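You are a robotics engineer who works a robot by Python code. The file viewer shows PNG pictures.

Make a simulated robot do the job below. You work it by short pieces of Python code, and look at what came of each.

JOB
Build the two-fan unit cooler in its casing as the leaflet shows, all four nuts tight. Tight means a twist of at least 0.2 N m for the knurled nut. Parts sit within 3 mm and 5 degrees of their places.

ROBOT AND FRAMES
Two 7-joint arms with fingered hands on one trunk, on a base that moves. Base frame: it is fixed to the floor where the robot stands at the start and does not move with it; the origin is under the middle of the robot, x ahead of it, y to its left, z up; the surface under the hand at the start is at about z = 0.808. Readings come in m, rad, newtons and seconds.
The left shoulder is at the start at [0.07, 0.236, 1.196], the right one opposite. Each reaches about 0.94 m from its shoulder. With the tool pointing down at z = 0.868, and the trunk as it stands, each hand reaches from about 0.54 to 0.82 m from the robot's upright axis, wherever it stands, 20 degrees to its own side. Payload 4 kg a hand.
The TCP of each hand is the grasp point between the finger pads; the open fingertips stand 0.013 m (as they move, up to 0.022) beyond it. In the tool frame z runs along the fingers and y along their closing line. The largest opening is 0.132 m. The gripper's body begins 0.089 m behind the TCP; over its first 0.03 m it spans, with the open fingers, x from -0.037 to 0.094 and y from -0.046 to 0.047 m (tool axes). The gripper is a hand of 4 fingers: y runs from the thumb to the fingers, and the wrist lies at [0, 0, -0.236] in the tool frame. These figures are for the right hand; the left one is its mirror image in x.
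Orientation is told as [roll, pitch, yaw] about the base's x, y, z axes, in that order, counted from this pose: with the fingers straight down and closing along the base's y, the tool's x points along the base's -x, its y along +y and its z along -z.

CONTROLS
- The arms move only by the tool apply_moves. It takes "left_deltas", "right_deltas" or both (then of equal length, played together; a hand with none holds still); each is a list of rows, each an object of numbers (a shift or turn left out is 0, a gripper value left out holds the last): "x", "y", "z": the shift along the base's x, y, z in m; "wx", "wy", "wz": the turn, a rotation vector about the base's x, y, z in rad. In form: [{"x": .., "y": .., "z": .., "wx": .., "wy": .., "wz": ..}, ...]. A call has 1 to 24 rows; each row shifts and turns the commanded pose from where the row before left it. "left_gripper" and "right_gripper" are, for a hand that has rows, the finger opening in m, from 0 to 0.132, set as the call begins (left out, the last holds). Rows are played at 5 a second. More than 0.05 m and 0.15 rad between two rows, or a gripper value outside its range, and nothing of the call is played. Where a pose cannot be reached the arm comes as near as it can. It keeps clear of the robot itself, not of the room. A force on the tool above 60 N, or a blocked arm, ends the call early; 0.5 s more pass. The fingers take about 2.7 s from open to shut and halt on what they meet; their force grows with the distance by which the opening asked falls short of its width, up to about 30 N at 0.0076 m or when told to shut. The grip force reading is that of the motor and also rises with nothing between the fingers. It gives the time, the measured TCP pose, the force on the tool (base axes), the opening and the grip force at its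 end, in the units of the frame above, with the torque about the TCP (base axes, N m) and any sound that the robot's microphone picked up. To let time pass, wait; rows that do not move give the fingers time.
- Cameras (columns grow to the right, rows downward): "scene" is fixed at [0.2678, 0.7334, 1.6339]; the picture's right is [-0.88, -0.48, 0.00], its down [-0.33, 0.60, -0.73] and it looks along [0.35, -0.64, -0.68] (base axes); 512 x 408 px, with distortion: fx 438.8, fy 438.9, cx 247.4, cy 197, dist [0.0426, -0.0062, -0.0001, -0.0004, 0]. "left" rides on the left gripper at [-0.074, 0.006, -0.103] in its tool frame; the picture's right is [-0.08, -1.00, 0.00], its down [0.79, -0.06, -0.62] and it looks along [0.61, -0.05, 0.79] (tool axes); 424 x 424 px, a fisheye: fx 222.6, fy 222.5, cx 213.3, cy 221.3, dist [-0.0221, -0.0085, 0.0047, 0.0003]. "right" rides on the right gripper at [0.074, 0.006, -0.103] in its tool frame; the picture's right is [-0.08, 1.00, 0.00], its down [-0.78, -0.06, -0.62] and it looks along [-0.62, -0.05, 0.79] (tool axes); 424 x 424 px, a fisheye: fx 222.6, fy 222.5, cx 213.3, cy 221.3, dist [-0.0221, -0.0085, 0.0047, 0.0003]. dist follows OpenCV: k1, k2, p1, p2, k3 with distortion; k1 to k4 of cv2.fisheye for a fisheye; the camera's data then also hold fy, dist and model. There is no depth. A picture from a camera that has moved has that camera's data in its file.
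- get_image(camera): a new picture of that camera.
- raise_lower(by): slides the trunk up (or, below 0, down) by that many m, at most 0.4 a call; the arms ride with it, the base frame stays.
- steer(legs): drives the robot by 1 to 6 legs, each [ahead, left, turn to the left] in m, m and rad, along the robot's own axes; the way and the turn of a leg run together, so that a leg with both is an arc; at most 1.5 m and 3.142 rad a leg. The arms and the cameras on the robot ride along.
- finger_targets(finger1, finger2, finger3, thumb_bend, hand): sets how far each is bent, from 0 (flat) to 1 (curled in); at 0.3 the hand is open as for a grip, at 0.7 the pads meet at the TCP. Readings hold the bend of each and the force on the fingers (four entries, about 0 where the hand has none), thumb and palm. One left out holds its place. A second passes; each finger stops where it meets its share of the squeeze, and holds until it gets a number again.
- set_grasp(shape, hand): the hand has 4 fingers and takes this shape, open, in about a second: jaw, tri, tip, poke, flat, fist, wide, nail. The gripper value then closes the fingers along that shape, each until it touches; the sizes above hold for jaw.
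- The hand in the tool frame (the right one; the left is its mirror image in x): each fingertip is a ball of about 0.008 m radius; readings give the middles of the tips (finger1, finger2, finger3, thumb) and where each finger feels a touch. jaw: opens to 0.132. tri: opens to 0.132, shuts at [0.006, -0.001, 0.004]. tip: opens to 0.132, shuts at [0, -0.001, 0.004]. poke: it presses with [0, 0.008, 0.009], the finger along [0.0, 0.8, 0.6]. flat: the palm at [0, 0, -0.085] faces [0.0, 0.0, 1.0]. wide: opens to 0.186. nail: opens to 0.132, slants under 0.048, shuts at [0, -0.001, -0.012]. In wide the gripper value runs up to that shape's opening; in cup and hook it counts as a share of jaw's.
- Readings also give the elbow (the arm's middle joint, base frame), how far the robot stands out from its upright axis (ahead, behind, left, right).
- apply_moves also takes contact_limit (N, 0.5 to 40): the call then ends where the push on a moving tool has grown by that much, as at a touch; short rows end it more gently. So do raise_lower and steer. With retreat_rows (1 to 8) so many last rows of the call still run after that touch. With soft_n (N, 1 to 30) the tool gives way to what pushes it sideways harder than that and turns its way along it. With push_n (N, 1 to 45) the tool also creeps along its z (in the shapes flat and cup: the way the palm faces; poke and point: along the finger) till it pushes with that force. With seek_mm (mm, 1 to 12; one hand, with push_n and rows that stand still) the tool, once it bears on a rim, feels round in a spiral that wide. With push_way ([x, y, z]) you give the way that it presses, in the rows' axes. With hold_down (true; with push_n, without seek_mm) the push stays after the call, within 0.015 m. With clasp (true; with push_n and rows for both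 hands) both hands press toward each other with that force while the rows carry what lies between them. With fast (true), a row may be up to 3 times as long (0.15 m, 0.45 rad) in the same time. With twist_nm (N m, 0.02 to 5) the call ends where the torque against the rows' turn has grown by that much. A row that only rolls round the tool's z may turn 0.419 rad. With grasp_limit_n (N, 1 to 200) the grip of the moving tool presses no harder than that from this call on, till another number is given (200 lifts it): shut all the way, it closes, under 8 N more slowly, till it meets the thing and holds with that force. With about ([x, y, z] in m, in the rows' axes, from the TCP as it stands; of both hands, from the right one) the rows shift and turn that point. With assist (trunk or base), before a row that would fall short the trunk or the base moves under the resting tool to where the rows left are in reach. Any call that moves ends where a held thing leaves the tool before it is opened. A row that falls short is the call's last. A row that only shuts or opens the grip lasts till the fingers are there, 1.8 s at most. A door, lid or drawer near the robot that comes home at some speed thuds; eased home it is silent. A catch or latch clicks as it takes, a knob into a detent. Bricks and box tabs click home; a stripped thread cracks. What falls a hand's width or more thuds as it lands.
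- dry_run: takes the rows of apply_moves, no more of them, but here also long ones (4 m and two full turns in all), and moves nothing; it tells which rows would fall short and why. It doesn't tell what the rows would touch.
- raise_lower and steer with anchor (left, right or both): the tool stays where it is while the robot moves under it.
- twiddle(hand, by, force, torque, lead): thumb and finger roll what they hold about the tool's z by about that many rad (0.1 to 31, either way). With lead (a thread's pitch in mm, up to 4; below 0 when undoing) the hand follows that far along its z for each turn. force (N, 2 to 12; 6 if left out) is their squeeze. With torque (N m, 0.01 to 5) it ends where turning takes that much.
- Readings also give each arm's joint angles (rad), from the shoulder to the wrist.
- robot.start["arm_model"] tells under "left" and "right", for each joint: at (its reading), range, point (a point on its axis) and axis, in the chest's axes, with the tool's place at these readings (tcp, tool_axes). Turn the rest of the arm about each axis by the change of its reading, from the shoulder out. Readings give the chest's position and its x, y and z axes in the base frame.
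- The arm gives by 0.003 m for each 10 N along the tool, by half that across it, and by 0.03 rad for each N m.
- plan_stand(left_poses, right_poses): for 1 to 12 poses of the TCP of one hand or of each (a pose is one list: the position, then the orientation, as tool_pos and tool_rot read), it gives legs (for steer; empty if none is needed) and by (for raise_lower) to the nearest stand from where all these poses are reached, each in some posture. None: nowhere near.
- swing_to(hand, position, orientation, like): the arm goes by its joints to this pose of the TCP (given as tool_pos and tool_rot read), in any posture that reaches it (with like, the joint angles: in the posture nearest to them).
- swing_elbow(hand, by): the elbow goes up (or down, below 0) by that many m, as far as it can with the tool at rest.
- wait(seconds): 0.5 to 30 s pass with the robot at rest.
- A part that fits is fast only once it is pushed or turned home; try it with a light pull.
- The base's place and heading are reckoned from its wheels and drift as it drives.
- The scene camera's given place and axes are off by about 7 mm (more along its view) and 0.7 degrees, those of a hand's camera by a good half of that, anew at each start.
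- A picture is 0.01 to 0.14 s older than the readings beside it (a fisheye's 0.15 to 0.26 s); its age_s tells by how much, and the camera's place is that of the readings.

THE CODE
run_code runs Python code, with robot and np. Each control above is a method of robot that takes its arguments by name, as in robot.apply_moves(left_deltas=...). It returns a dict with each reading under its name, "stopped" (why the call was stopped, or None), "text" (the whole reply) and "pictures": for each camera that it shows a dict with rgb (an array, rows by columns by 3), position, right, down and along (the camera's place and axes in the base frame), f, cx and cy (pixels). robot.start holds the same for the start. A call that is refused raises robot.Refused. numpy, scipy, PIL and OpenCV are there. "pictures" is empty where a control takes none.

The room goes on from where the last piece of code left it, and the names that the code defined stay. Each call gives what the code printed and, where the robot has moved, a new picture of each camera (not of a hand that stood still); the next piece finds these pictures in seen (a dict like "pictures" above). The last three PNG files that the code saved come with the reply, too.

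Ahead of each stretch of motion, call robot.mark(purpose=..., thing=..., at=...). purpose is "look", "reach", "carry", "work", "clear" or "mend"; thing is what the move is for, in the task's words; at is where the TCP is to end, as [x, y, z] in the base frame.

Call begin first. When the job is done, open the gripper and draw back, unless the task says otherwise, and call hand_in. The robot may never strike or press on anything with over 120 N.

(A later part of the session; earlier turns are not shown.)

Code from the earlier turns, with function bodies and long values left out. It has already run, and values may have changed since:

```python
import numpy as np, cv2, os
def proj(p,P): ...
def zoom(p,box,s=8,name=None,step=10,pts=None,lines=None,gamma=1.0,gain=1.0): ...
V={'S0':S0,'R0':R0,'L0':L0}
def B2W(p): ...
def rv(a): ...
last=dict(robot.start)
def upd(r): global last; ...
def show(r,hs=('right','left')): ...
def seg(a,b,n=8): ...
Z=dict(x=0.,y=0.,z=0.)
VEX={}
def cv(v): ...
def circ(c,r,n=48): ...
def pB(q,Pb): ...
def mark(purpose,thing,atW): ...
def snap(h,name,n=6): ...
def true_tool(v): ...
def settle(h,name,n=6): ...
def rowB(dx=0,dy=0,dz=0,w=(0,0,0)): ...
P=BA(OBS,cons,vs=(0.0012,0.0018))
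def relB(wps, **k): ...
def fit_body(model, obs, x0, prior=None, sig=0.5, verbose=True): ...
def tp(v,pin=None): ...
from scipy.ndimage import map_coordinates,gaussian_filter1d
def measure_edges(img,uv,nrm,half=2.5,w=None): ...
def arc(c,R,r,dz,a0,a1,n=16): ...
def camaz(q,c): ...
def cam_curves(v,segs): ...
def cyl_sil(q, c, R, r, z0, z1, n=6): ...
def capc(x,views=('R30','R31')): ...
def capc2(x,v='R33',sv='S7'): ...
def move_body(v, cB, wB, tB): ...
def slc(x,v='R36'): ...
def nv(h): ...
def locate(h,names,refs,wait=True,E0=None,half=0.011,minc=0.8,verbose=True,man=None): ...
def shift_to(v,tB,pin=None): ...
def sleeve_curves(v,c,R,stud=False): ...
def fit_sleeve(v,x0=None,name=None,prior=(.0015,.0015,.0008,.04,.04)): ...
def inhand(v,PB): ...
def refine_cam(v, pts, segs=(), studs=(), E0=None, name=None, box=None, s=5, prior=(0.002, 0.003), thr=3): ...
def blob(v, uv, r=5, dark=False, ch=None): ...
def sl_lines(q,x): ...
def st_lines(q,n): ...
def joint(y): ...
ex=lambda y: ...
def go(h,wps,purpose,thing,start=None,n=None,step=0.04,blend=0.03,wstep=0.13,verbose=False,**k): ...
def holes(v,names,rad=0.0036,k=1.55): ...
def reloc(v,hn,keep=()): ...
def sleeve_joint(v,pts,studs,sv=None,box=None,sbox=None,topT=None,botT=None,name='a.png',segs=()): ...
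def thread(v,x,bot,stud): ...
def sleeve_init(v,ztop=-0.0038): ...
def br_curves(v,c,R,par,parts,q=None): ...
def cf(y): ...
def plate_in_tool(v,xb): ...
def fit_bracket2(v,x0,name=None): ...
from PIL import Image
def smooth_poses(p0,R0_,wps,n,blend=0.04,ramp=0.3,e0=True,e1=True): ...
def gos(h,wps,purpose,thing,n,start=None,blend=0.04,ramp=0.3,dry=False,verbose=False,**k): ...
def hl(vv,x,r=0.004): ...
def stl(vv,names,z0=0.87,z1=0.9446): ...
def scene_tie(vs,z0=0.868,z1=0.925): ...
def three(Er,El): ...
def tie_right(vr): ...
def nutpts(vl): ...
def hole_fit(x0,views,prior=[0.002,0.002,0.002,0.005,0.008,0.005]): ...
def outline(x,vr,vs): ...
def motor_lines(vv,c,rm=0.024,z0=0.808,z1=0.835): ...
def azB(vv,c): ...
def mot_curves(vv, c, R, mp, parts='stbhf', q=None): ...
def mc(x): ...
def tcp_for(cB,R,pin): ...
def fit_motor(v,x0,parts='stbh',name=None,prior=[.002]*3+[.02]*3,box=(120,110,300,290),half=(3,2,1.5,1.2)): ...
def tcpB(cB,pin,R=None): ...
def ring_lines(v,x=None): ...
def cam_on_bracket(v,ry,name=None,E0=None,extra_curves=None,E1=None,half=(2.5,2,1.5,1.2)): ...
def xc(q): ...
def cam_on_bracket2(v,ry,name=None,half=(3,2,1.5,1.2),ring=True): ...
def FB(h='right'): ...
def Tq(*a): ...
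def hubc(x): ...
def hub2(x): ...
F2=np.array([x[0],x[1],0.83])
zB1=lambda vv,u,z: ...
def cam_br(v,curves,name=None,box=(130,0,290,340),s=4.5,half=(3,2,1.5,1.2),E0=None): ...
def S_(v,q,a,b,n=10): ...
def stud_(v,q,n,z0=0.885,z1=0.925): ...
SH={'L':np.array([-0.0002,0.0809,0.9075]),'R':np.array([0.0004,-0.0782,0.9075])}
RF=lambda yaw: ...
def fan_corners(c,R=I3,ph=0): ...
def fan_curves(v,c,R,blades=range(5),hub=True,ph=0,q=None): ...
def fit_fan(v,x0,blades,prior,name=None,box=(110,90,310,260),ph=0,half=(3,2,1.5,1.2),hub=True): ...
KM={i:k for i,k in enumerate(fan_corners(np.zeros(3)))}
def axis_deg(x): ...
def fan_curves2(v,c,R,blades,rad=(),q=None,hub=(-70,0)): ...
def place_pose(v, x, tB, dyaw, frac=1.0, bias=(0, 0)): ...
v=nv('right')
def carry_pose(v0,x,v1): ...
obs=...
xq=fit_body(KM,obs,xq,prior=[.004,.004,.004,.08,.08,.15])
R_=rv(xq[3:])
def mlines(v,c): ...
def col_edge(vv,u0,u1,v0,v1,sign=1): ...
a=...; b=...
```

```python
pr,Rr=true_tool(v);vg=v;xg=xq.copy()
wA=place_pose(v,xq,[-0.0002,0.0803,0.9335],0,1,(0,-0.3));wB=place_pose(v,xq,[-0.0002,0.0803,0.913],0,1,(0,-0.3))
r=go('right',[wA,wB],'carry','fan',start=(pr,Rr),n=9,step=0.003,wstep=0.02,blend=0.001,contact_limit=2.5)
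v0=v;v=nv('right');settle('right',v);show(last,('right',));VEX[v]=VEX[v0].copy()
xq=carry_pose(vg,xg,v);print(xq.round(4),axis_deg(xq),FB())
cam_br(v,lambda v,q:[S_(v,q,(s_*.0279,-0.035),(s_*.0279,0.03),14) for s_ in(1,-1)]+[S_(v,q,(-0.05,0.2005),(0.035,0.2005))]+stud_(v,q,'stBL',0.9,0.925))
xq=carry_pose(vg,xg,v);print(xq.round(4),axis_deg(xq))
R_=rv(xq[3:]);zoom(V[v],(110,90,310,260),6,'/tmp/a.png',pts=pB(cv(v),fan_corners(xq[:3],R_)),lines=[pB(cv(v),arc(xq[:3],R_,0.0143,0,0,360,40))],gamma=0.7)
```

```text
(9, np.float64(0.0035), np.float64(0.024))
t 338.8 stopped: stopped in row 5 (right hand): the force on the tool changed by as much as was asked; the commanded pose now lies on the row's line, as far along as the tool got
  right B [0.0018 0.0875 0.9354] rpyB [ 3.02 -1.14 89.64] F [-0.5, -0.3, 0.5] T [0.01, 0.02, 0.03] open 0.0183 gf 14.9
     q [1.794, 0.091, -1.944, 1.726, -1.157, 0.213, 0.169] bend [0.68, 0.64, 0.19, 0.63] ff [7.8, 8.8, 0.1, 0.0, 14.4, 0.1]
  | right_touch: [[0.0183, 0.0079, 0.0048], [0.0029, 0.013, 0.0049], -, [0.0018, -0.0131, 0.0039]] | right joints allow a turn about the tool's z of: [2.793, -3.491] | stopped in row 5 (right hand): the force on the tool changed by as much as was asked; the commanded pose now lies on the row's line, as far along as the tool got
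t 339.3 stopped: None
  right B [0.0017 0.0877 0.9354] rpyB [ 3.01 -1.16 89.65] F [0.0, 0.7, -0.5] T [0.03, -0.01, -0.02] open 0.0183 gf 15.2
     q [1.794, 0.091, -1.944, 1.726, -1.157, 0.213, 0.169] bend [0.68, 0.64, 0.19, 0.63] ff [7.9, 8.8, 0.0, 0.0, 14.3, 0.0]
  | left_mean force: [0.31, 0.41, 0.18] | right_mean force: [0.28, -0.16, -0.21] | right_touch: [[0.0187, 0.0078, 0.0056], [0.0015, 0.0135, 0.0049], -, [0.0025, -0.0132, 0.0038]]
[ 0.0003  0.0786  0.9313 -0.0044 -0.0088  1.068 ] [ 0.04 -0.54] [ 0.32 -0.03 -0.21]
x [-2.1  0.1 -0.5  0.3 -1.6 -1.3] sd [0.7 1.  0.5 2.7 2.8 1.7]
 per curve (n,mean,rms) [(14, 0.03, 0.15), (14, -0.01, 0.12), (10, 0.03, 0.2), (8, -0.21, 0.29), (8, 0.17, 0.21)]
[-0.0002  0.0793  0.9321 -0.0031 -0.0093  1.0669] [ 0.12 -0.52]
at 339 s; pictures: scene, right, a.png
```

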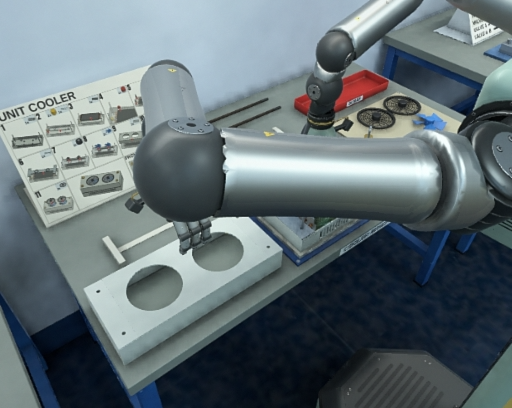

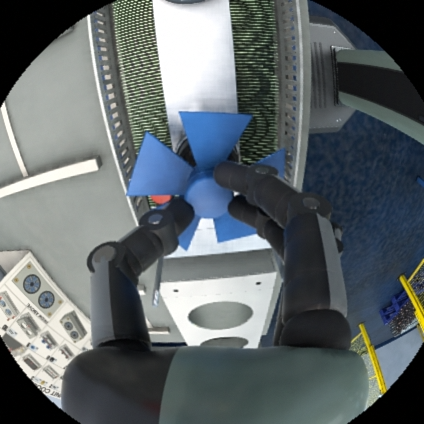

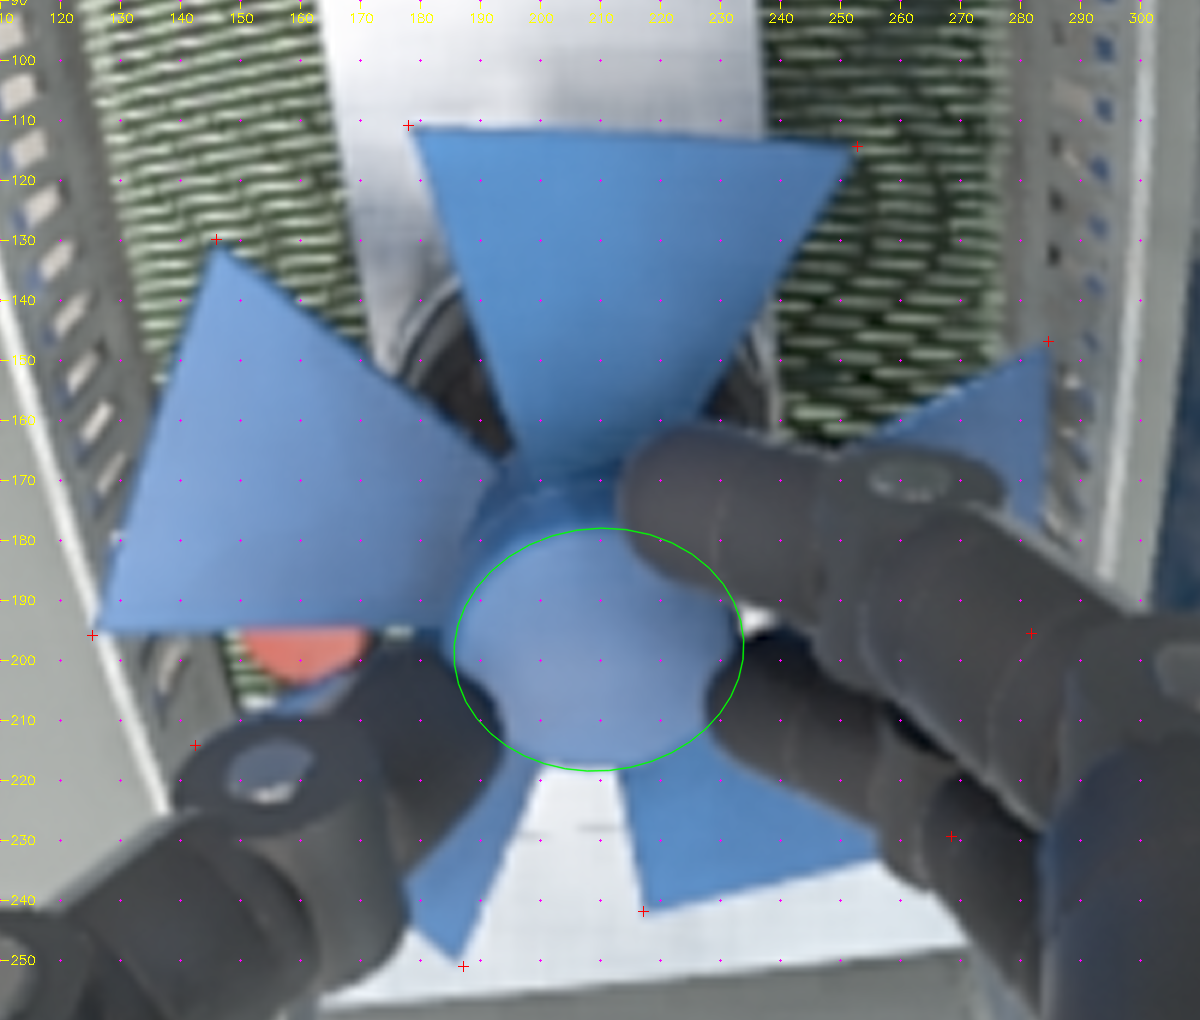

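```python
r=upd(robot.apply_moves(right_deltas=[rowB(dy=0.001,dz=-0.0005)]))
mark('work','fan',true_tool(v)[0]-[0,0,0.016])
r=upd(robot.apply_moves(right_deltas=[Z]*3,push_n=12,seek_mm=3,push_way=[0,0,-1]));show(r,('right',))
v0=v;v=nv('right');settle('right',v);show(last,('right',));VEX[v]=VEX[v0].copy()
cam_br(v,lambda v,q:[S_(v,q,(s_*.0279,-0.035),(s_*.0279,0.03),14) for s_ in(1,-1)]+[S_(v,q,(-0.05,0.2005),(0.035,0.2005))]+stud_(v,q,'stBL',0.9,0.925))
xq=carry_pose(vg,xg,v);print(xq.round(4),axis_deg(xq),FB())
R_=rv(xq[3:]);zoom(V[v],(110,90,310,260),6,'/tmp/a.png',pts=pB(cv(v),fan_corners(xq[:3],R_)),lines=[pB(cv(v),arc(xq[:3],R_,0.0143,0,0,360,40))],gamma=0.7)
```

```text
t 342.7 stopped: stopped in row 3 (right hand): it sank and bears again, or is held from two sides; the commanded pose is now the measured one
  right B [0.0018 0.0888 0.9227] rpyB [ 3.21 -0.11 89.6 ] F [-1.4, -0.8, 2.2] T [-0.01, 0.06, -0.01] open 0.019 gf 14.5
     q [1.77, 0.068, -1.962, 1.693, -1.159, 0.206, 0.161] bend [0.68, 0.64, 0.19, 0.63] ff [9.2, 9.3, 0.0, 0.1, 14.7, 0.1]
  | left_mean force: [0.1, 0.1, 0.05] | right_mean force: [-1.11, -1.95, 3.95] | right_touch: [[0.0188, 0.0082, 0.0051], [0.0019, 0.0132, 0.0047], -, [0.0022, -0.0129, 0.0036]] | right joints allow a turn about the tool's z of: [2.967, -3.491] | the right tool went since the first touch: [-0.0001, -0.0013, -0.001] | heard: snap | stopped in row 3 (right hand): it sank and bears again, or is held from two sides; the commanded pose is now the measured one
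t 343.2 stopped: None
  right B [0.0017 0.0888 0.9227] rpyB [ 3.22 -0.12 89.59] F [-1.1, -1.2, 2.0] T [-0.02, 0.0, -0.03] open 0.019 gf 14.9
     q [1.77, 0.068, -1.962, 1.695, -1.159, 0.204, 0.161] bend [0.68, 0.64, 0.19, 0.63] ff [9.2, 9.2, 0.0, 0.0, 14.8, 0.0]
  | left_mean force: [-0.45, 0.4, -0.3] | right_mean force: [-1.62, -1.02, 2.05] | right_touch: [[0.0191, 0.0084, 0.0055], [0.0022, 0.013, 0.0047], -, [0.002, -0.0129, 0.0043]]
x [-2.5 -1.4 -1.7  1.1 -0.8 -3.2] sd [0.7 1.  0.5 2.6 2.9 1.7]
 per curve (n,mean,rms) [(14, 0.04, 0.11), (14, -0.02, 0.15), (10, 0.02, 0.17), (8, -0.22, 0.24), (8, 0.13, 0.42)]
[-0.      0.0789  0.9182 -0.0164  0.0044  1.0643] [-0.9  -0.25] [-1.06 -1.6   2.05]
at 343 s; pictures: scene, right, a.png
```

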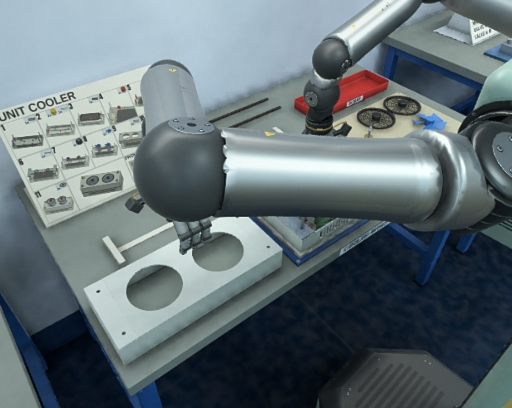

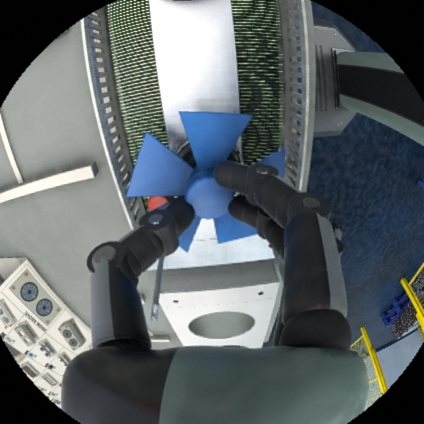

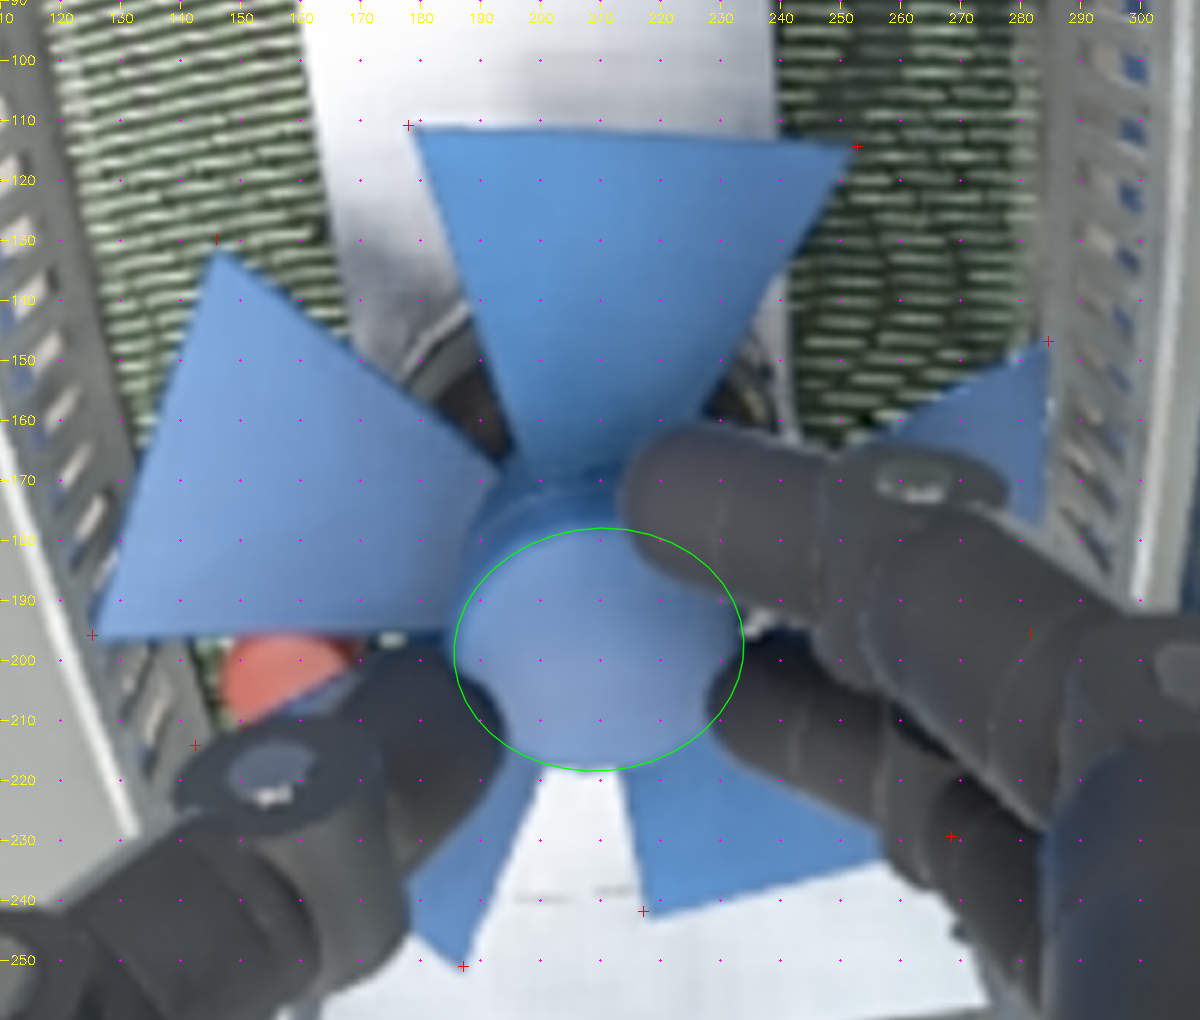

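```python
r=upd(robot.apply_moves(right_deltas=[rowB(dx=-0.0002,dy=-0.0003,dz=0.0016),Z,Z,Z]));show(r,('right',));print(FB())
```

```text
t 344.0 stopped: None
  right B [0.0015 0.0886 0.9229] rpyB [ 3.19 -0.17 89.61] F [-0.4, 1.3, -0.2] T [0.0, -0.02, 0.0] open 0.0194 gf 14.9
     q [1.77, 0.072, -1.962, 1.698, -1.159, 0.202, 0.162] bend [0.68, 0.64, 0.19, 0.63] ff [7.7, 9.0, 0.0, 0.0, 14.5, 0.0]
  | left_mean force: [-0.26, -0.3, -0.08] | right_mean force: [-0.21, 0.14, -0.35] | right_touch: [[0.0186, 0.0075, 0.0051], [0.0021, 0.0128, 0.0047], -, [0.0022, -0.0132, 0.0035]] | right joints allow a turn about the tool's z of: [2.967, -3.491]
[-0.25  0.04 -0.35]
at 344 s; pictures: scene
```

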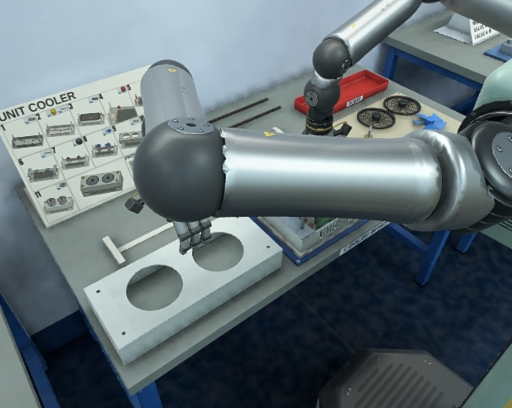

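```python
r=upd(robot.apply_moves(right_deltas=[rowB(dz=0.0012),Z,Z,Z]));show(r,('right',));print(FB())
```

```text
t 344.9 stopped: None
  right B [0.0026 0.0878 0.9228] rpyB [ 3.3  -0.27 89.52] F [0.3, 0.1, -2.4] T [0.02, 0.01, -0.01] open 0.019 gf 14.9
     q [1.772, 0.072, -1.96, 1.698, -1.161, 0.204, 0.162] bend [0.68, 0.64, 0.19, 0.63] ff [7.4, 8.6, 0.1, 0.0, 13.4, 0.0]
  | left_mean force: [0.11, 0.14, -0.13] | right_mean force: [-0.19, -0.23, -2.27] | right_touch: [[0.0196, 0.0084, 0.0048], [0.0027, 0.0137, 0.0046], -, [0.0025, -0.0128, 0.004]] | right joints allow a turn about the tool's z of: [2.967, -3.491]
[-0.08 -0.29 -2.27]
at 345 s; pictures: scene
```

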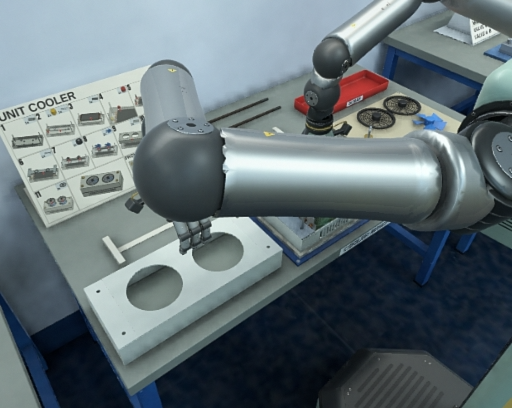

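```python
r=upd(robot.apply_moves(right_deltas=[rowB(dz=-0.001)]))
mark('clear','fan',true_tool(v)[0]+[0,0,0.05])
r=upd(robot.apply_moves(right_deltas=[Z],right_gripper=0.038));show(r,('right',))
v0=v;v=nv('right');snap('right',v);VEX[v]=VEX['R73'].copy();vfanL=v
PF=np.array([0.007,-0.0003,0.0045])
gF=tcpB([F2[0],F2[1],0.8262],PF,RF(40))
pr,Rr=true_tool(v)
wps=[(pr+[0,0,0.035],Rr),(B2W(np.array([0.0,-0.06,0.98])),RF(88)),(B2W(np.array([0.03,-0.26,0.98])),RF(66)),(gF[0]+[0,0,0.06],gF[1]),(gF[0]+[0,0,0.016],gF[1])]
rows=gos('right',wps,'reach','fan',23,start=(pr,Rr),blend=0.025,ramp=0.18,verbose=True,dry=True)
```

```text
t 347.0 stopped: None
  right B [0.0026 0.0874 0.9231] rpyB [ 3.37 -0.18 89.56] F [-0.3, 0.7, 0.9] T [-0.01, 0.03, 0.02] open 0.0398 gf 0.2
     q [1.772, 0.073, -1.96, 1.698, -1.161, 0.206, 0.161] bend [0.58, 0.59, 0.01, 0.58] ff [0.7, 0.1, 0.0, 0.0, 0.1, 0.1]
  | left_mean force: [0.0, 0.06, -0.2] | right_mean force: [-0.08, 0.02, -0.4] | right_touch: [[0.0211, 0.0276, 0.0135], -, -, -] | right joints allow a turn about the tool's z of: [2.967, -3.491]
(23, np.float64(0.035), np.float64(0.066))
[[ 0.001  0.087  0.928]
 [ 0.001  0.085  0.945]
 [ 0.001  0.068  0.959]
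 [ 0.001  0.035  0.965]
 [ 0.     0.001  0.97 ]
 [ 0.    -0.034  0.976]
 [ 0.002 -0.068  0.98 ]
 [ 0.006 -0.103  0.98 ]
 [ 0.012 -0.138  0.98 ]
 [ 0.017 -0.172  0.98 ]
 [ 0.022 -0.207  0.98 ]
 [ 0.027 -0.241  0.98 ]
 [ 0.033 -0.275  0.974]
 [ 0.039 -0.307  0.963]
 [ 0.046 -0.34   0.952]
 [ 0.052 -0.372  0.94 ]
 [ 0.059 -0.404  0.928]
 [ 0.065 -0.437  0.917]
 [ 0.071 -0.469  0.905]
 [ 0.077 -0.498  0.892]
 [ 0.079 -0.509  0.872]
 [ 0.08  -0.51   0.853]
 [ 0.08  -0.51   0.847]]
every row is in reach
right fingertips at the last pose, as now bent (base frame): [[0.318, -0.623, 0.844], [0.34, -0.616, 0.844], [0.342, -0.539, 0.862], [0.355, -0.67, 0.844]]
at 347 s; pictures: scene, right
```

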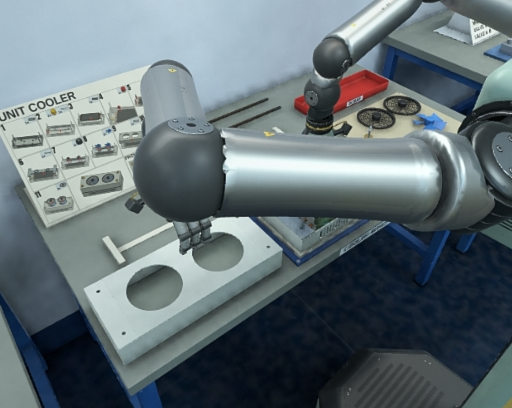

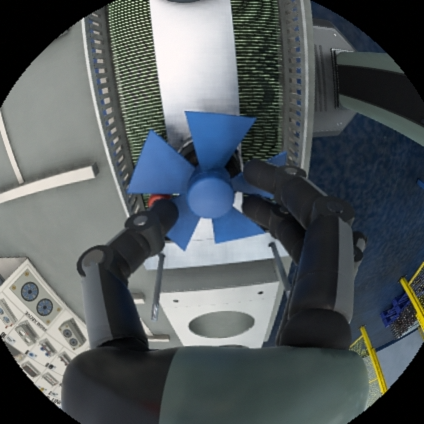

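```python
r=gos('right',wps,'reach','fan',23,start=(pr,Rr),blend=0.025,ramp=0.18)
v=locate('right',['n1','n2','n3','bdFL','bdBL','bdFR','bdBR','bsFR','bsBR','g1','g2'],refs=('R85','R71','R36','R44','R51','R67','R61'),E0=VEX['R85'],minc=0.7)
xfan=fit_fan(v,np.r_[F2,0,0,0],[0,2,3],[.003,.003,.001,.003,.003,.02],'/tmp/a.png',half=(4,3,2,1.5))
print(shift_to(v,[xfan[0],xfan[1],xfan[2]-0.0038],PF))
```

```text
(23, np.float64(0.035), np.float64(0.066))
t 352.7 stopped: None
  right B [ 0.0798 -0.51    0.8484] rpyB [ 2.18 -0.05 40.05] F [-0.1, -0.1, 0.5] T [0.02, -0.01, -0.03] open 0.0395 gf 0.1
     q [1.735, 1.229, -2.204, 1.372, -1.121, 0.18, -0.436] bend [0.59, 0.59, 0.02, 0.58] ff [0.1, 0.0, 0.1, 0.0, 0.0, 0.0]
  | right joints allow a turn about the tool's z of: [3.491, -2.618]
few points {'n3': (np.float64(364.635776401566), np.float64(95.69415680948573)), 'bdBL': (np.float64(262.7177286567303), np.float64(336.1765330445545))}
x [  74.3 -514.5  830.1    1.6   -1.9   -2.2] sd [0.2 0.1 0.4 3.3 3.6 8.5]
 per curve (n,mean,rms) [(13, 0.17, 0.32), (8, 0.18, 0.25), (8, -0.14, 0.21), (8, -0.08, 0.48)]
fan top [ 0.0743 -0.5145  0.8301] [ 0.09 -0.11 -0.12] in tool [ 0.007  -0.0035  0.0162]
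[ 0.0018 -0.0021 -0.0156]
at 353 s; pictures: scene, right, a.png
```

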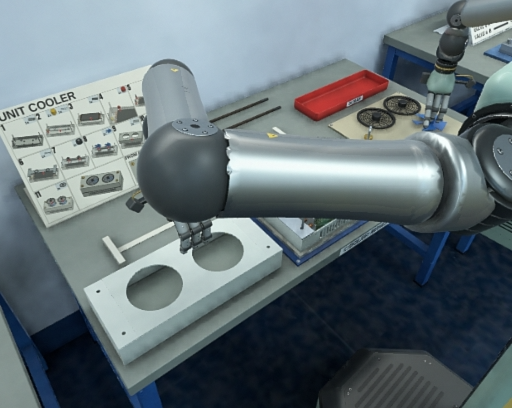

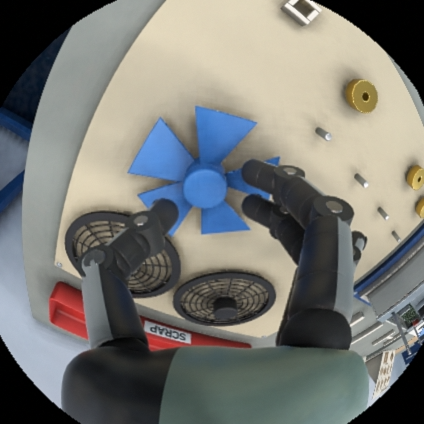

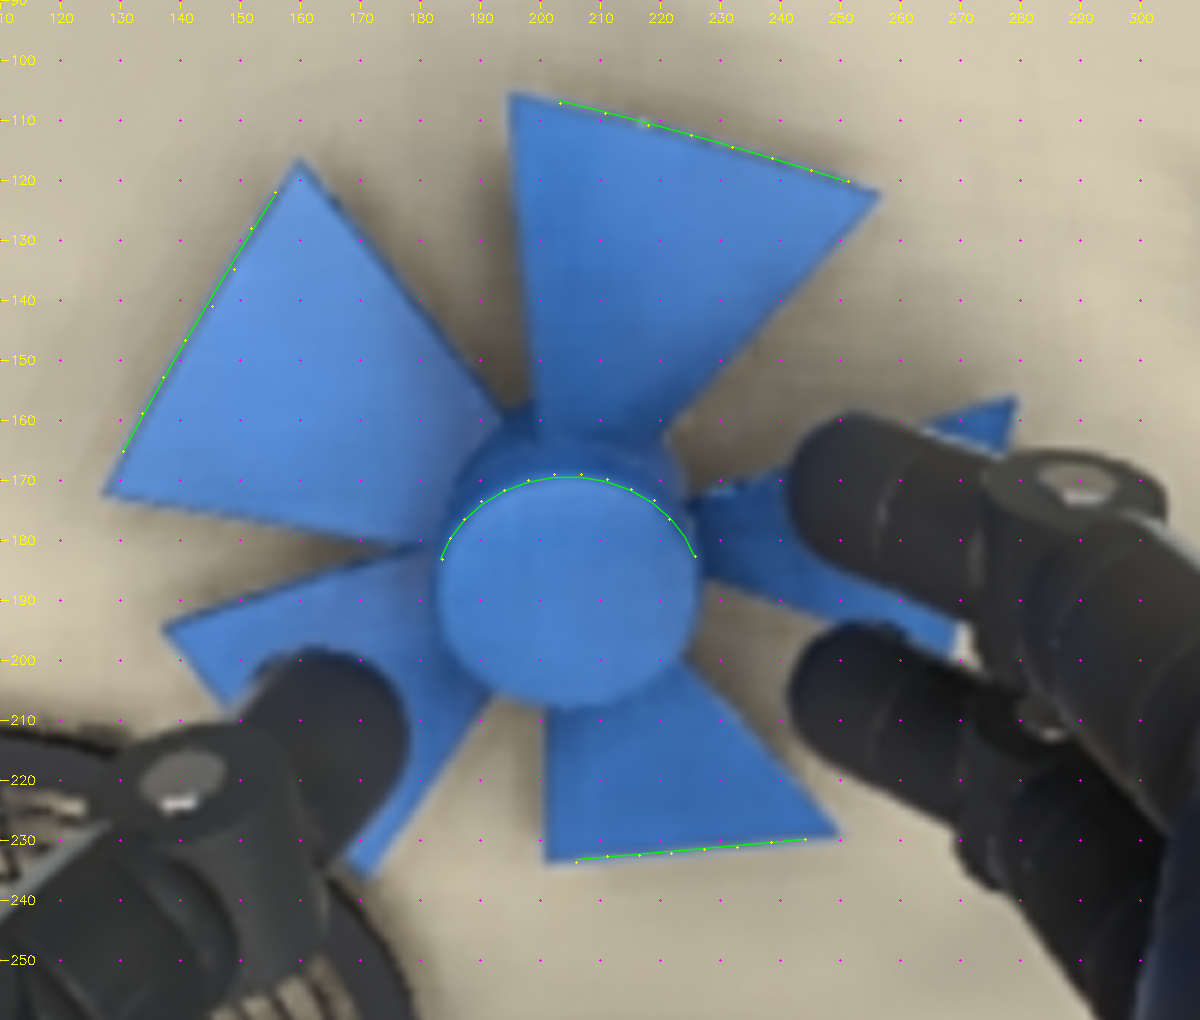

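```python
rows=relB([[0.0018,-0.0021,-0.006],[0.0018,-0.0021,-0.0158]],n=6,blend=0.001)
r=upd(robot.apply_moves(right_deltas=rows,contact_limit=2.5));show(r,('right',))
v0=v;v=nv('right');settle('right',v);show(last,('right',));VEX[v]=VEX[v0].copy()
xfan=fit_fan(v,xfan,[0,2,3],[.002,.002,.002,.003,.003,.1],'/tmp/a.png',half=(4,3,2,1.5))
print(shift_to(v,[xfan[0],xfan[1],xfan[2]-0.0038],PF),last['right_fingertips'])
```

```text
t 354.7 stopped: None
  right B [ 0.0824 -0.5106  0.8327] rpyB [ 2.07 -0.1  40.  ] F [-0.3, -0.4, 1.9] T [0.04, 0.02, -0.01] open 0.0395 gf 0.1
     q [1.689, 1.213, -2.187, 1.339, -1.098, 0.187, -0.447] bend [0.59, 0.59, 0.02, 0.58] ff [0.1, 1.0, 0.0, 0.0, 0.2, 0.0]
  | right_touch: [-, [0.0052, 0.0264, 0.0133], -, -] | right joints allow a turn about the tool's z of: [3.491, -2.618]
t 355.2 stopped: None
  right B [ 0.0824 -0.5107  0.833 ] rpyB [ 2.08 -0.12 39.99] F [0.0, 0.2, 2.0] T [0.06, -0.01, 0.03] open 0.0393 gf 0.0
     q [1.689, 1.213, -2.187, 1.339, -1.098, 0.187, -0.447] bend [0.59, 0.59, 0.02, 0.58] ff [0.0, 1.7, 0.1, 0.1, 0.3, 0.1]
  | left_mean force: [0.27, -0.15, -0.13] | right_mean force: [0.18, 0.71, 1.07] | right_touch: [-, [0.0049, 0.025, 0.014], -, [-0.005, -0.0321, 0.0139]]
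x [  74.6 -512.3  830.1    2.7   -3.6   -3.2] sd [0.2 0.1 0.3 3.  3.4 9.8]
 per curve (n,mean,rms) [(13, 0.21, 0.4), (8, 0.14, 0.26), (8, -0.21, 0.41), (8, -0.04, 0.48)]
fan top [ 0.0746 -0.5123  0.8301] [ 0.16 -0.21 -0.19] in tool [0.0069 0.0006 0.0009]
[-0.0005  0.0006 -0.0001] [[0.0235, 0.0277, 0.0045], [0.0001, 0.0269, 0.0047], [-0.0233, 0.1011, -0.0113], [0.0003, -0.0295, 0.0031]]
at 355 s; pictures: scene, right, a.png
```

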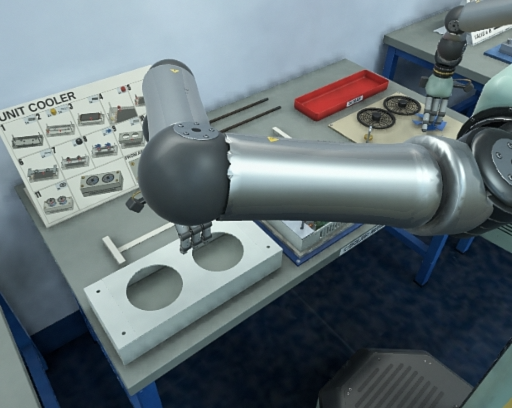

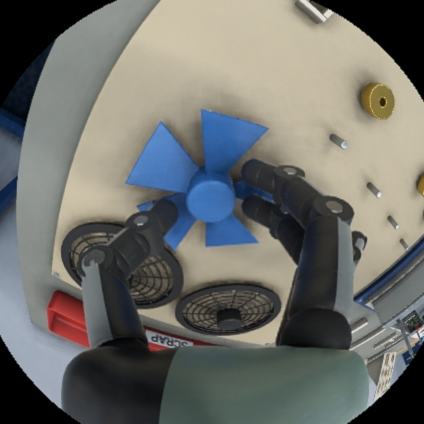

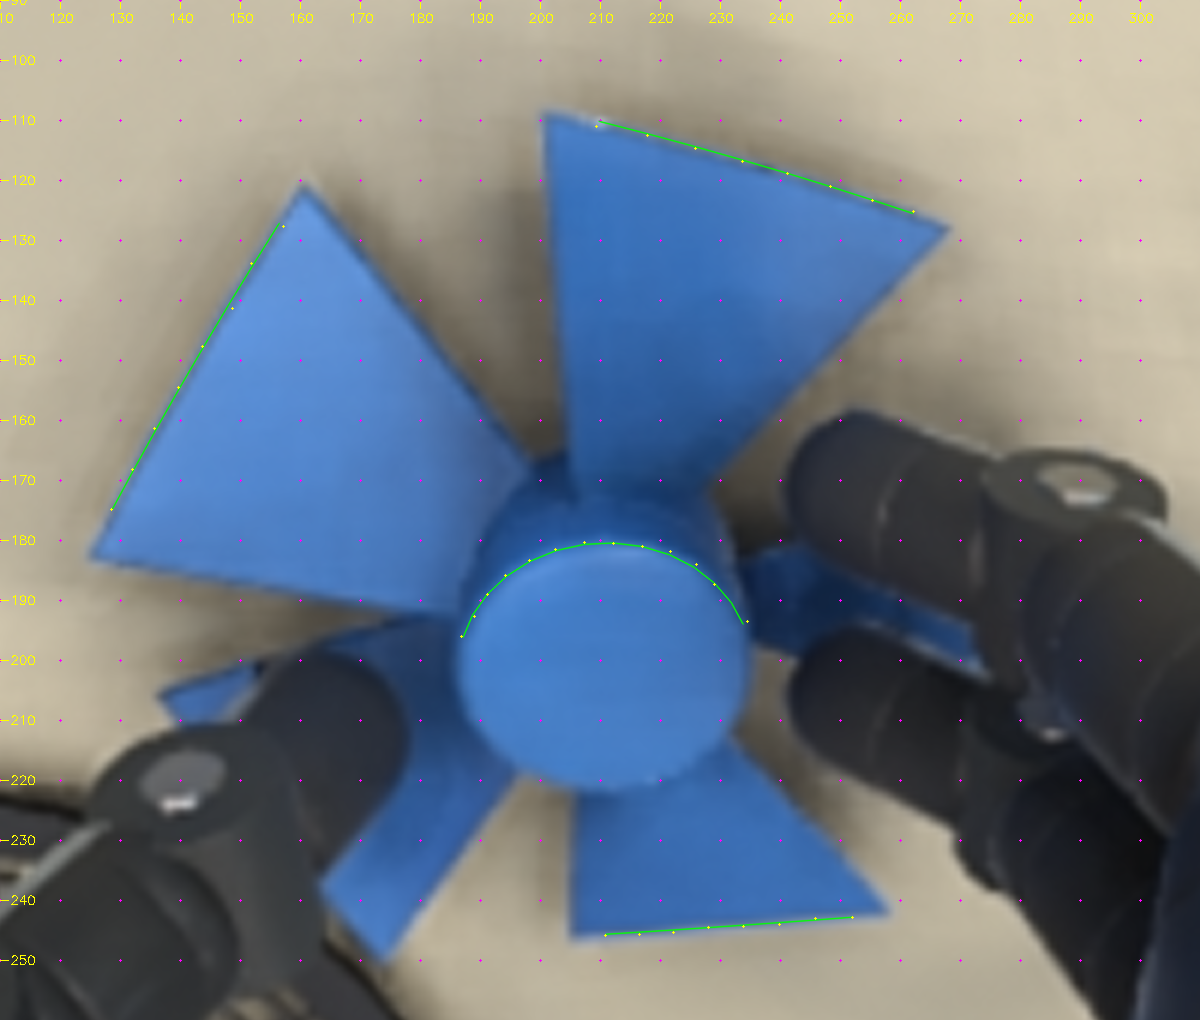

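```python
r=upd(robot.apply_moves(right_deltas=[Z]*5,right_gripper=0.0,grasp_limit_n=15));show(r,('right',))
v0=v;v=nv('right');settle('right',v);show(last,('right',));VEX[v]=VEX[v0].copy()
def fan_auto(v,x0,phs=range(-6,26,3),prior=[.003,.003,.003,.05,.05,.05],name='/tmp/a.png',blades=(2,3),extra=(0,)):
    # tip edges and side edges of the blades that face the camera
    def cur_(x):
        c=x[:3];R=rv(x[3:]);K=fan_corners(c,R);q=cv(v);o=[]
        def root(az,z):
            a=np.radians(az);return c+R@np.array([0.016*np.cos(a),0.016*np.sin(a),z])
        for k in blades:
            lo,hi=K[(2*k+1)%10],K[(2*k+2)%10];o.append((v,pB(q,seg(lo+(hi-lo)*.1,lo+(hi-lo)*.9,10))))
        for k in extra:
            lo,hi=K[(2*k+1)%10],K[(2*k+2)%10];o.append((v,pB(q,seg(lo+(hi-lo)*.08,lo+(hi-lo)*.55,6))))
        return o
    return cur_
zoom(V[v],(110,90,310,260),6,'/tmp/a.png',gamma=0.8);print(last['right_fingertips'])
```

```text
t 356.8 stopped: None
  right B [ 0.0822 -0.5109  0.8324] rpyB [ 2.04 -0.1  39.99] F [-0.5, 0.2, 0.8] T [0.02, 0.0, 0.01] open 0.0203 gf 5.9
     q [1.689, 1.213, -2.187, 1.339, -1.096, 0.187, -0.447] bend [0.69, 0.63, 0.02, 0.61] ff [1.0, 0.1, 0.0, 0.1, 1.0, 0.0]
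  | left_mean force: [-0.07, 0.05, 0.06] | right_mean force: [-0.07, 0.37, 1.58] | right_touch: [[0.0181, 0.0063, 0.0055], -, -, [0.0032, -0.0174, 0.0056]] | right joints allow a turn about the tool's z of: [3.491, -2.618]
t 357.3 stopped: None
  right B [ 0.0829 -0.5125  0.8322] rpyB [ 2.2  -0.11 40.12] F [0.3, 0.0, 0.1] T [0.0, -0.01, -0.02] open 0.0203 gf 10.6
     q [1.688, 1.213, -2.187, 1.339, -1.096, 0.187, -0.447] bend [0.69, 0.64, 0.1, 0.62] ff [5.6, 4.5, 0.0, 0.1, 10.2, 0.1]
  | left_mean force: [-0.24, -0.02, -0.26] | right_mean force: [-0.12, -0.21, 0.07] | right_touch: [[0.0182, 0.0058, 0.0056], [0.0021, 0.0138, 0.0049], -, [0.0027, -0.0147, 0.004]]
[[0.0226, 0.0088, 0.0048], [-0.0006, 0.018, 0.0045], [-0.023, 0.0939, -0.0044], [-0.0001, -0.0212, 0.0029]]
at 357 s; pictures: scene, right, a.png
```

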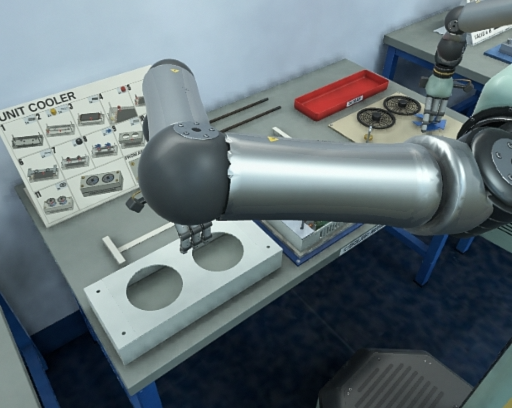

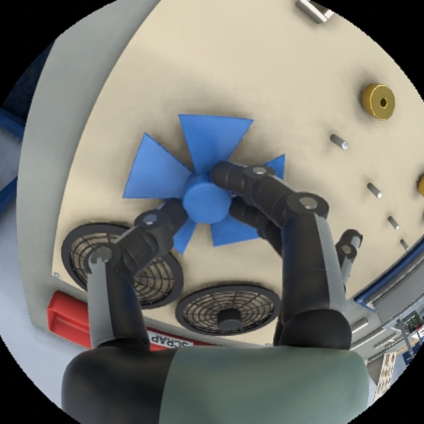

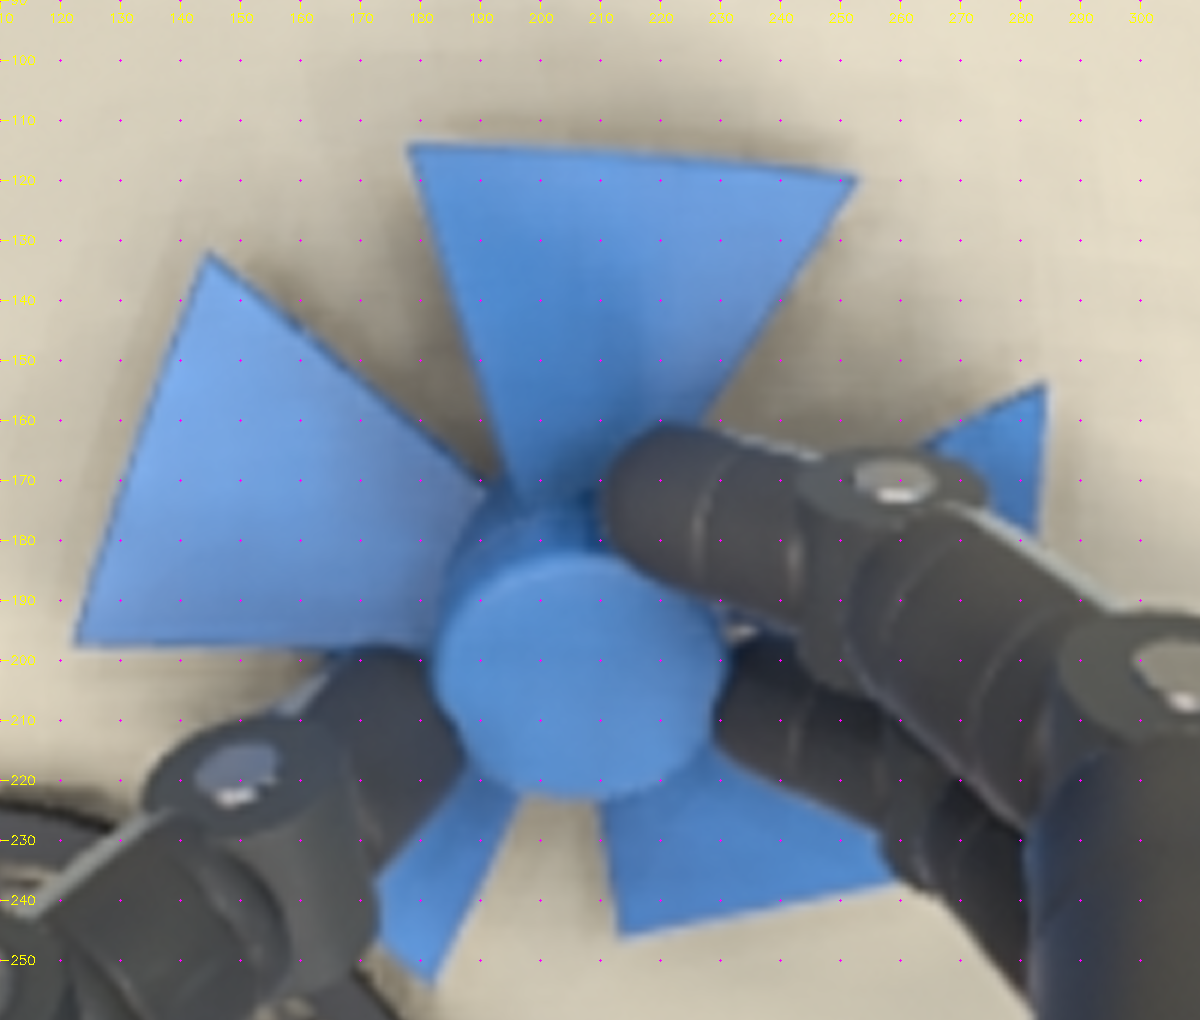

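```python
obs=[(v,5,(253.3,119.3)),(v,6,(177.6,113.8)),(v,7,(144.5,131.3)),(v,8,(122,198)),(v,0,(182,254.5)),(v,1,(213,246.5)),(v,4,(284.5,153.3))]
xq=fit_body(KM,obs,np.r_[F2,0,0,0.2],prior=[.004,.004,.003,.05,.05,.15]);print('tilt about X,Y',axis_deg(xq),'in tool',inhand(v,xq[:3]).round(4))
vg=v;xg=xq.copy();pr,Rr=true_tool(v)
wps=[(pr+[0,0,0.04],Rr),place_pose(v,xq,[0.04,-0.31,0.975],25,1,(0,-0.3)),place_pose(v,xq,[0.005,-0.15,0.985],46,1,(0,-0.3)),place_pose(v,xq,[0.0,-0.0782,0.98],50,1,(0,-0.3)),place_pose(v,xq,[0.0,-0.0782,0.942],50,1,(0,-0.3))]
r=gos('right',wps,'carry','fan',21,start=(pr,Rr),blend=0.025,ramp=0.2,verbose=True,grasp_limit_n=12)
v0=v;v=nv('right');settle('right',v);show(last,('right',));VEX[v]=VEX['R80'].copy()
xq=carry_pose(vg,xg,v);print(xq.round(4),axis_deg(xq))
im=zoom(V[v],(110,90,310,260),6,'/tmp/a.png',pts=pB(cv(v),fan_corners(xq[:3],rv(xq[3:]))),lines=ring_lines(v)[3::4]+mlines(v,SH['R']),gamma=0.7)
```

```text
pos [ 0.0772 -0.5155  0.8302] deg [-1.2  -0.01  9.83] sd mm [0.2 0.2 0.4] deg [0.53 0.38 0.17] 
 res [[0.1, 0.1], [-0.0, -0.2], [0.1, 0.2], [-0.3, -0.3], [0.4, 0.2], [-0.0, -0.2], [-0.1, 0.1]]
tilt about X,Y [-1.19 -0.11] in tool [ 0.0063 -0.0017 -0.0001]
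(21, np.float64(0.0306), np.float64(0.068))
[[ 0.081 -0.51   0.836]
 [ 0.081 -0.51   0.852]
 [ 0.079 -0.501  0.871]
 [ 0.075 -0.478  0.886]
 [ 0.07  -0.452  0.9  ]
 [ 0.064 -0.425  0.914]
 [ 0.059 -0.398  0.927]
 [ 0.054 -0.371  0.941]
 [ 0.049 -0.344  0.955]
 [ 0.044 -0.317  0.968]
 [ 0.038 -0.289  0.976]
 [ 0.031 -0.259  0.978]
 [ 0.024 -0.229  0.98 ]
 [ 0.017 -0.2    0.982]
 [ 0.01  -0.17   0.983]
 [ 0.004 -0.14   0.984]
 [ 0.001 -0.11   0.983]
 [-0.001 -0.083  0.978]
 [-0.002 -0.072  0.964]
 [-0.002 -0.072  0.948]
 [-0.002 -0.072  0.942]]
t 362.5 stopped: None
  right B [ 0.0006 -0.0742  0.9454] rpyB [ 2.65 -1.01 90.03] F [0.2, 0.3, -0.7] T [-0.05, 0.04, 0.01] open 0.0191 gf 8.5
     q [1.874, 0.539, -2.028, 2.077, -1.168, 0.131, 0.031] bend [0.69, 0.64, 0.14, 0.62] ff [3.9, 3.5, 0.0, 0.0, 7.3, 0.0]
  | right_touch: [[0.0184, 0.0056, 0.0046], [0.0023, 0.0122, 0.0048], -, [0.0017, -0.0155, 0.0055]] | right joints allow a turn about the tool's z of: [2.967, -3.142]
t 363.0 stopped: None
  right B [ 0.0006 -0.0743  0.9454] rpyB [ 2.64 -1.   90.01] F [-0.2, 0.3, -1.0] T [-0.03, 0.01, 0.03] open 0.0191 gf 8.6
     q [1.874, 0.539, -2.028, 2.077, -1.168, 0.131, 0.031] bend [0.69, 0.64, 0.14, 0.62] ff [3.9, 3.5, 0.1, 0.0, 7.2, 0.1]
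  | left_mean force: [-0.38, -0.17, -0.45] | right_mean force: [0.17, -0.07, -0.11] | right_touch: [[0.0184, 0.0061, 0.0056], [0.0025, 0.012, 0.0051], -, [0.0021, -0.0153, 0.0054]]
[-0.0004 -0.0807  0.9437 -0.0059 -0.009   1.042 ] [-0.03 -0.59]
at 363 s; pictures: scene, right, a.png
```

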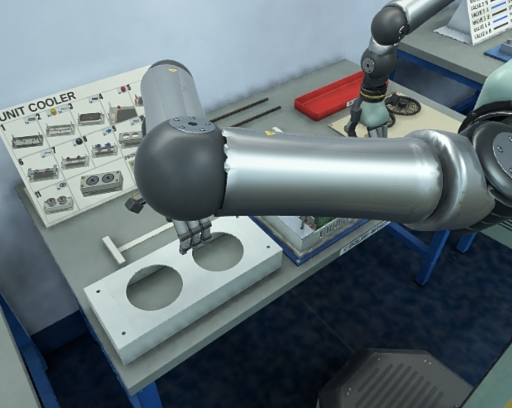

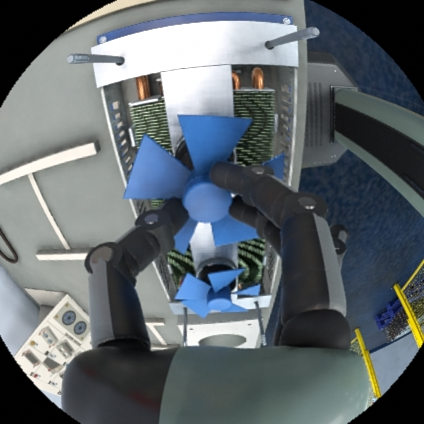

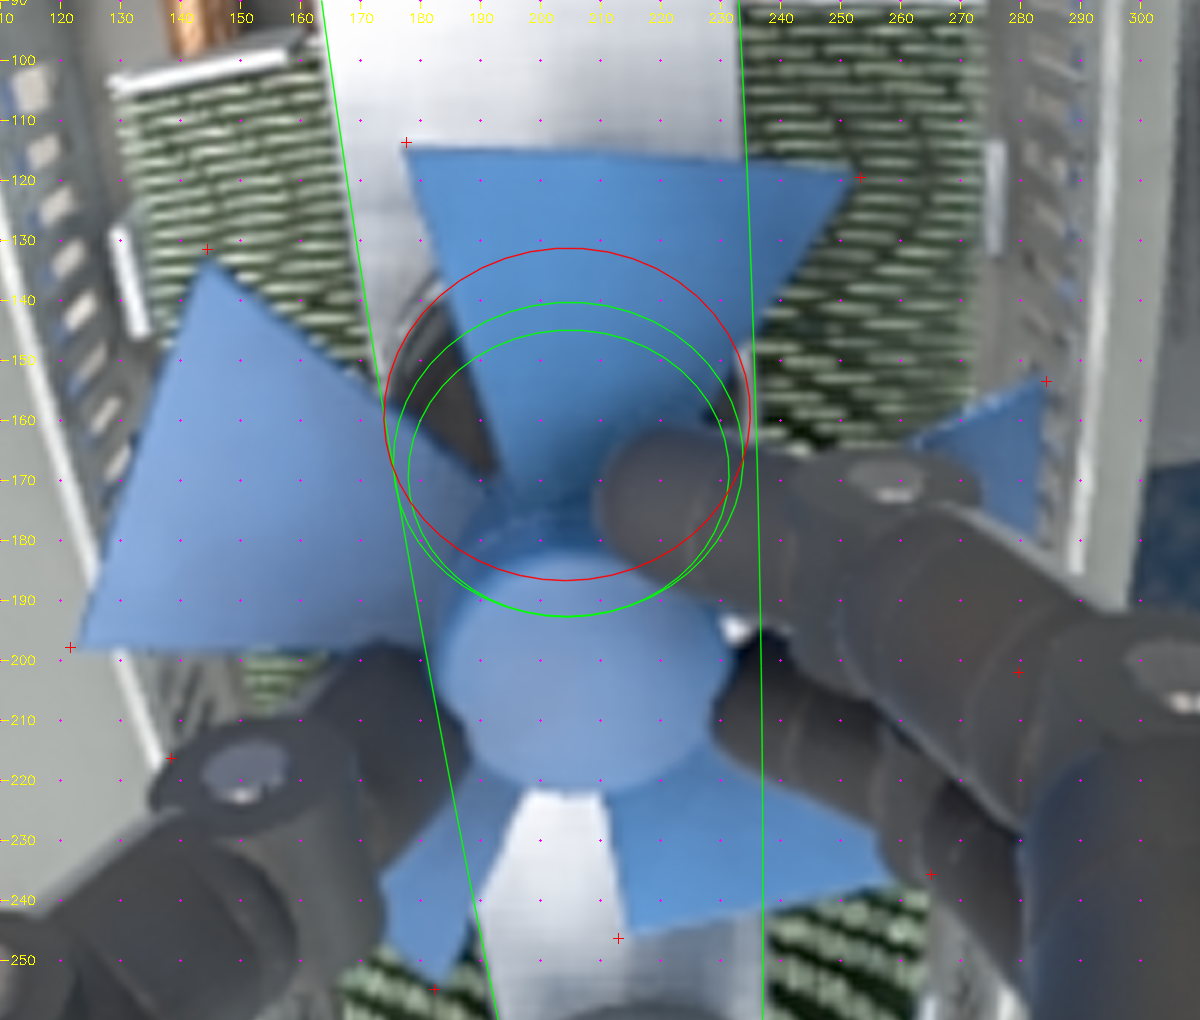

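```python
def curR(v,q): return [S_(v,q,(s_*.0279,-0.155),(s_*.0279,-0.12),10) for s_ in(1,-1)]+[S_(v,q,(-0.05,-0.2005),(0.05,-0.2005)),S_(v,q,(0.035,-0.16),(0.07,-0.16),6),S_(v,q,(-0.035,-0.16),(-0.07,-0.16),6),S_(v,q,(0.0279,0.0),(0.0279,0.05),8),S_(v,q,(-0.0279,0.025),(-0.0279,0.055),6)]
cam_br(v,curR,name='/tmp/b.png',box=(120,0,290,340))
obs=[(v,5,(252.8,118.6)),(v,6,(177.4,114.6)),(v,7,(144.6,132.3)),(v,8,(122.8,198.6)),(v,0,(183,254.3)),(v,1,(214.3,246.0)),(v,4,(284,153))]
xq=fit_body(KM,obs,xq,prior=[.004,.004,.004,.08,.08,.15]);print('tilt about X,Y',axis_deg(xq),'in tool',inhand(v,xq[:3]).round(4))
R_=rv(xq[3:]);zoom(V[v],(110,90,310,260),6,'/tmp/a.png',pts=pB(cv(v),fan_corners(xq[:3],R_)),lines=[pB(cv(v),arc(xq[:3],R_,0.0143,0,0,360,40))]+mlines(v,SH['R']),gamma=0.6)
```

```text
x [-2.9  1.8 -0.8 -5.2  1.1 -2.4] sd [0.6 0.7 0.6 3.3 3.1 1.6]
 per curve (n,mean,rms) [(10, 0.15, 0.22), (10, -0.12, 0.2), (10, -0.36, 0.38), (6, 0.15, 0.18), (6, -0.41, 0.41), (5, 0.21, 0.42), (3, -0.32, 0.33)]
pos [-0.0011 -0.0803  0.9436] deg [-0.59 -0.38 60.07] sd mm [0.2 0.2 0.4] deg [0.49 0.5  0.18] 
 res [[0.0, 0.6], [-0.2, -0.2], [0.0, 0.1], [-0.2, -0.2], [0.6, 0.2], [-0.3, -0.2], [0.1, -0.2]]
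tilt about X,Y [-0.31 -0.6 ] in tool [ 0.006  -0.0015  0.0005]
at 363 s; pictures: b.png, a.png
```

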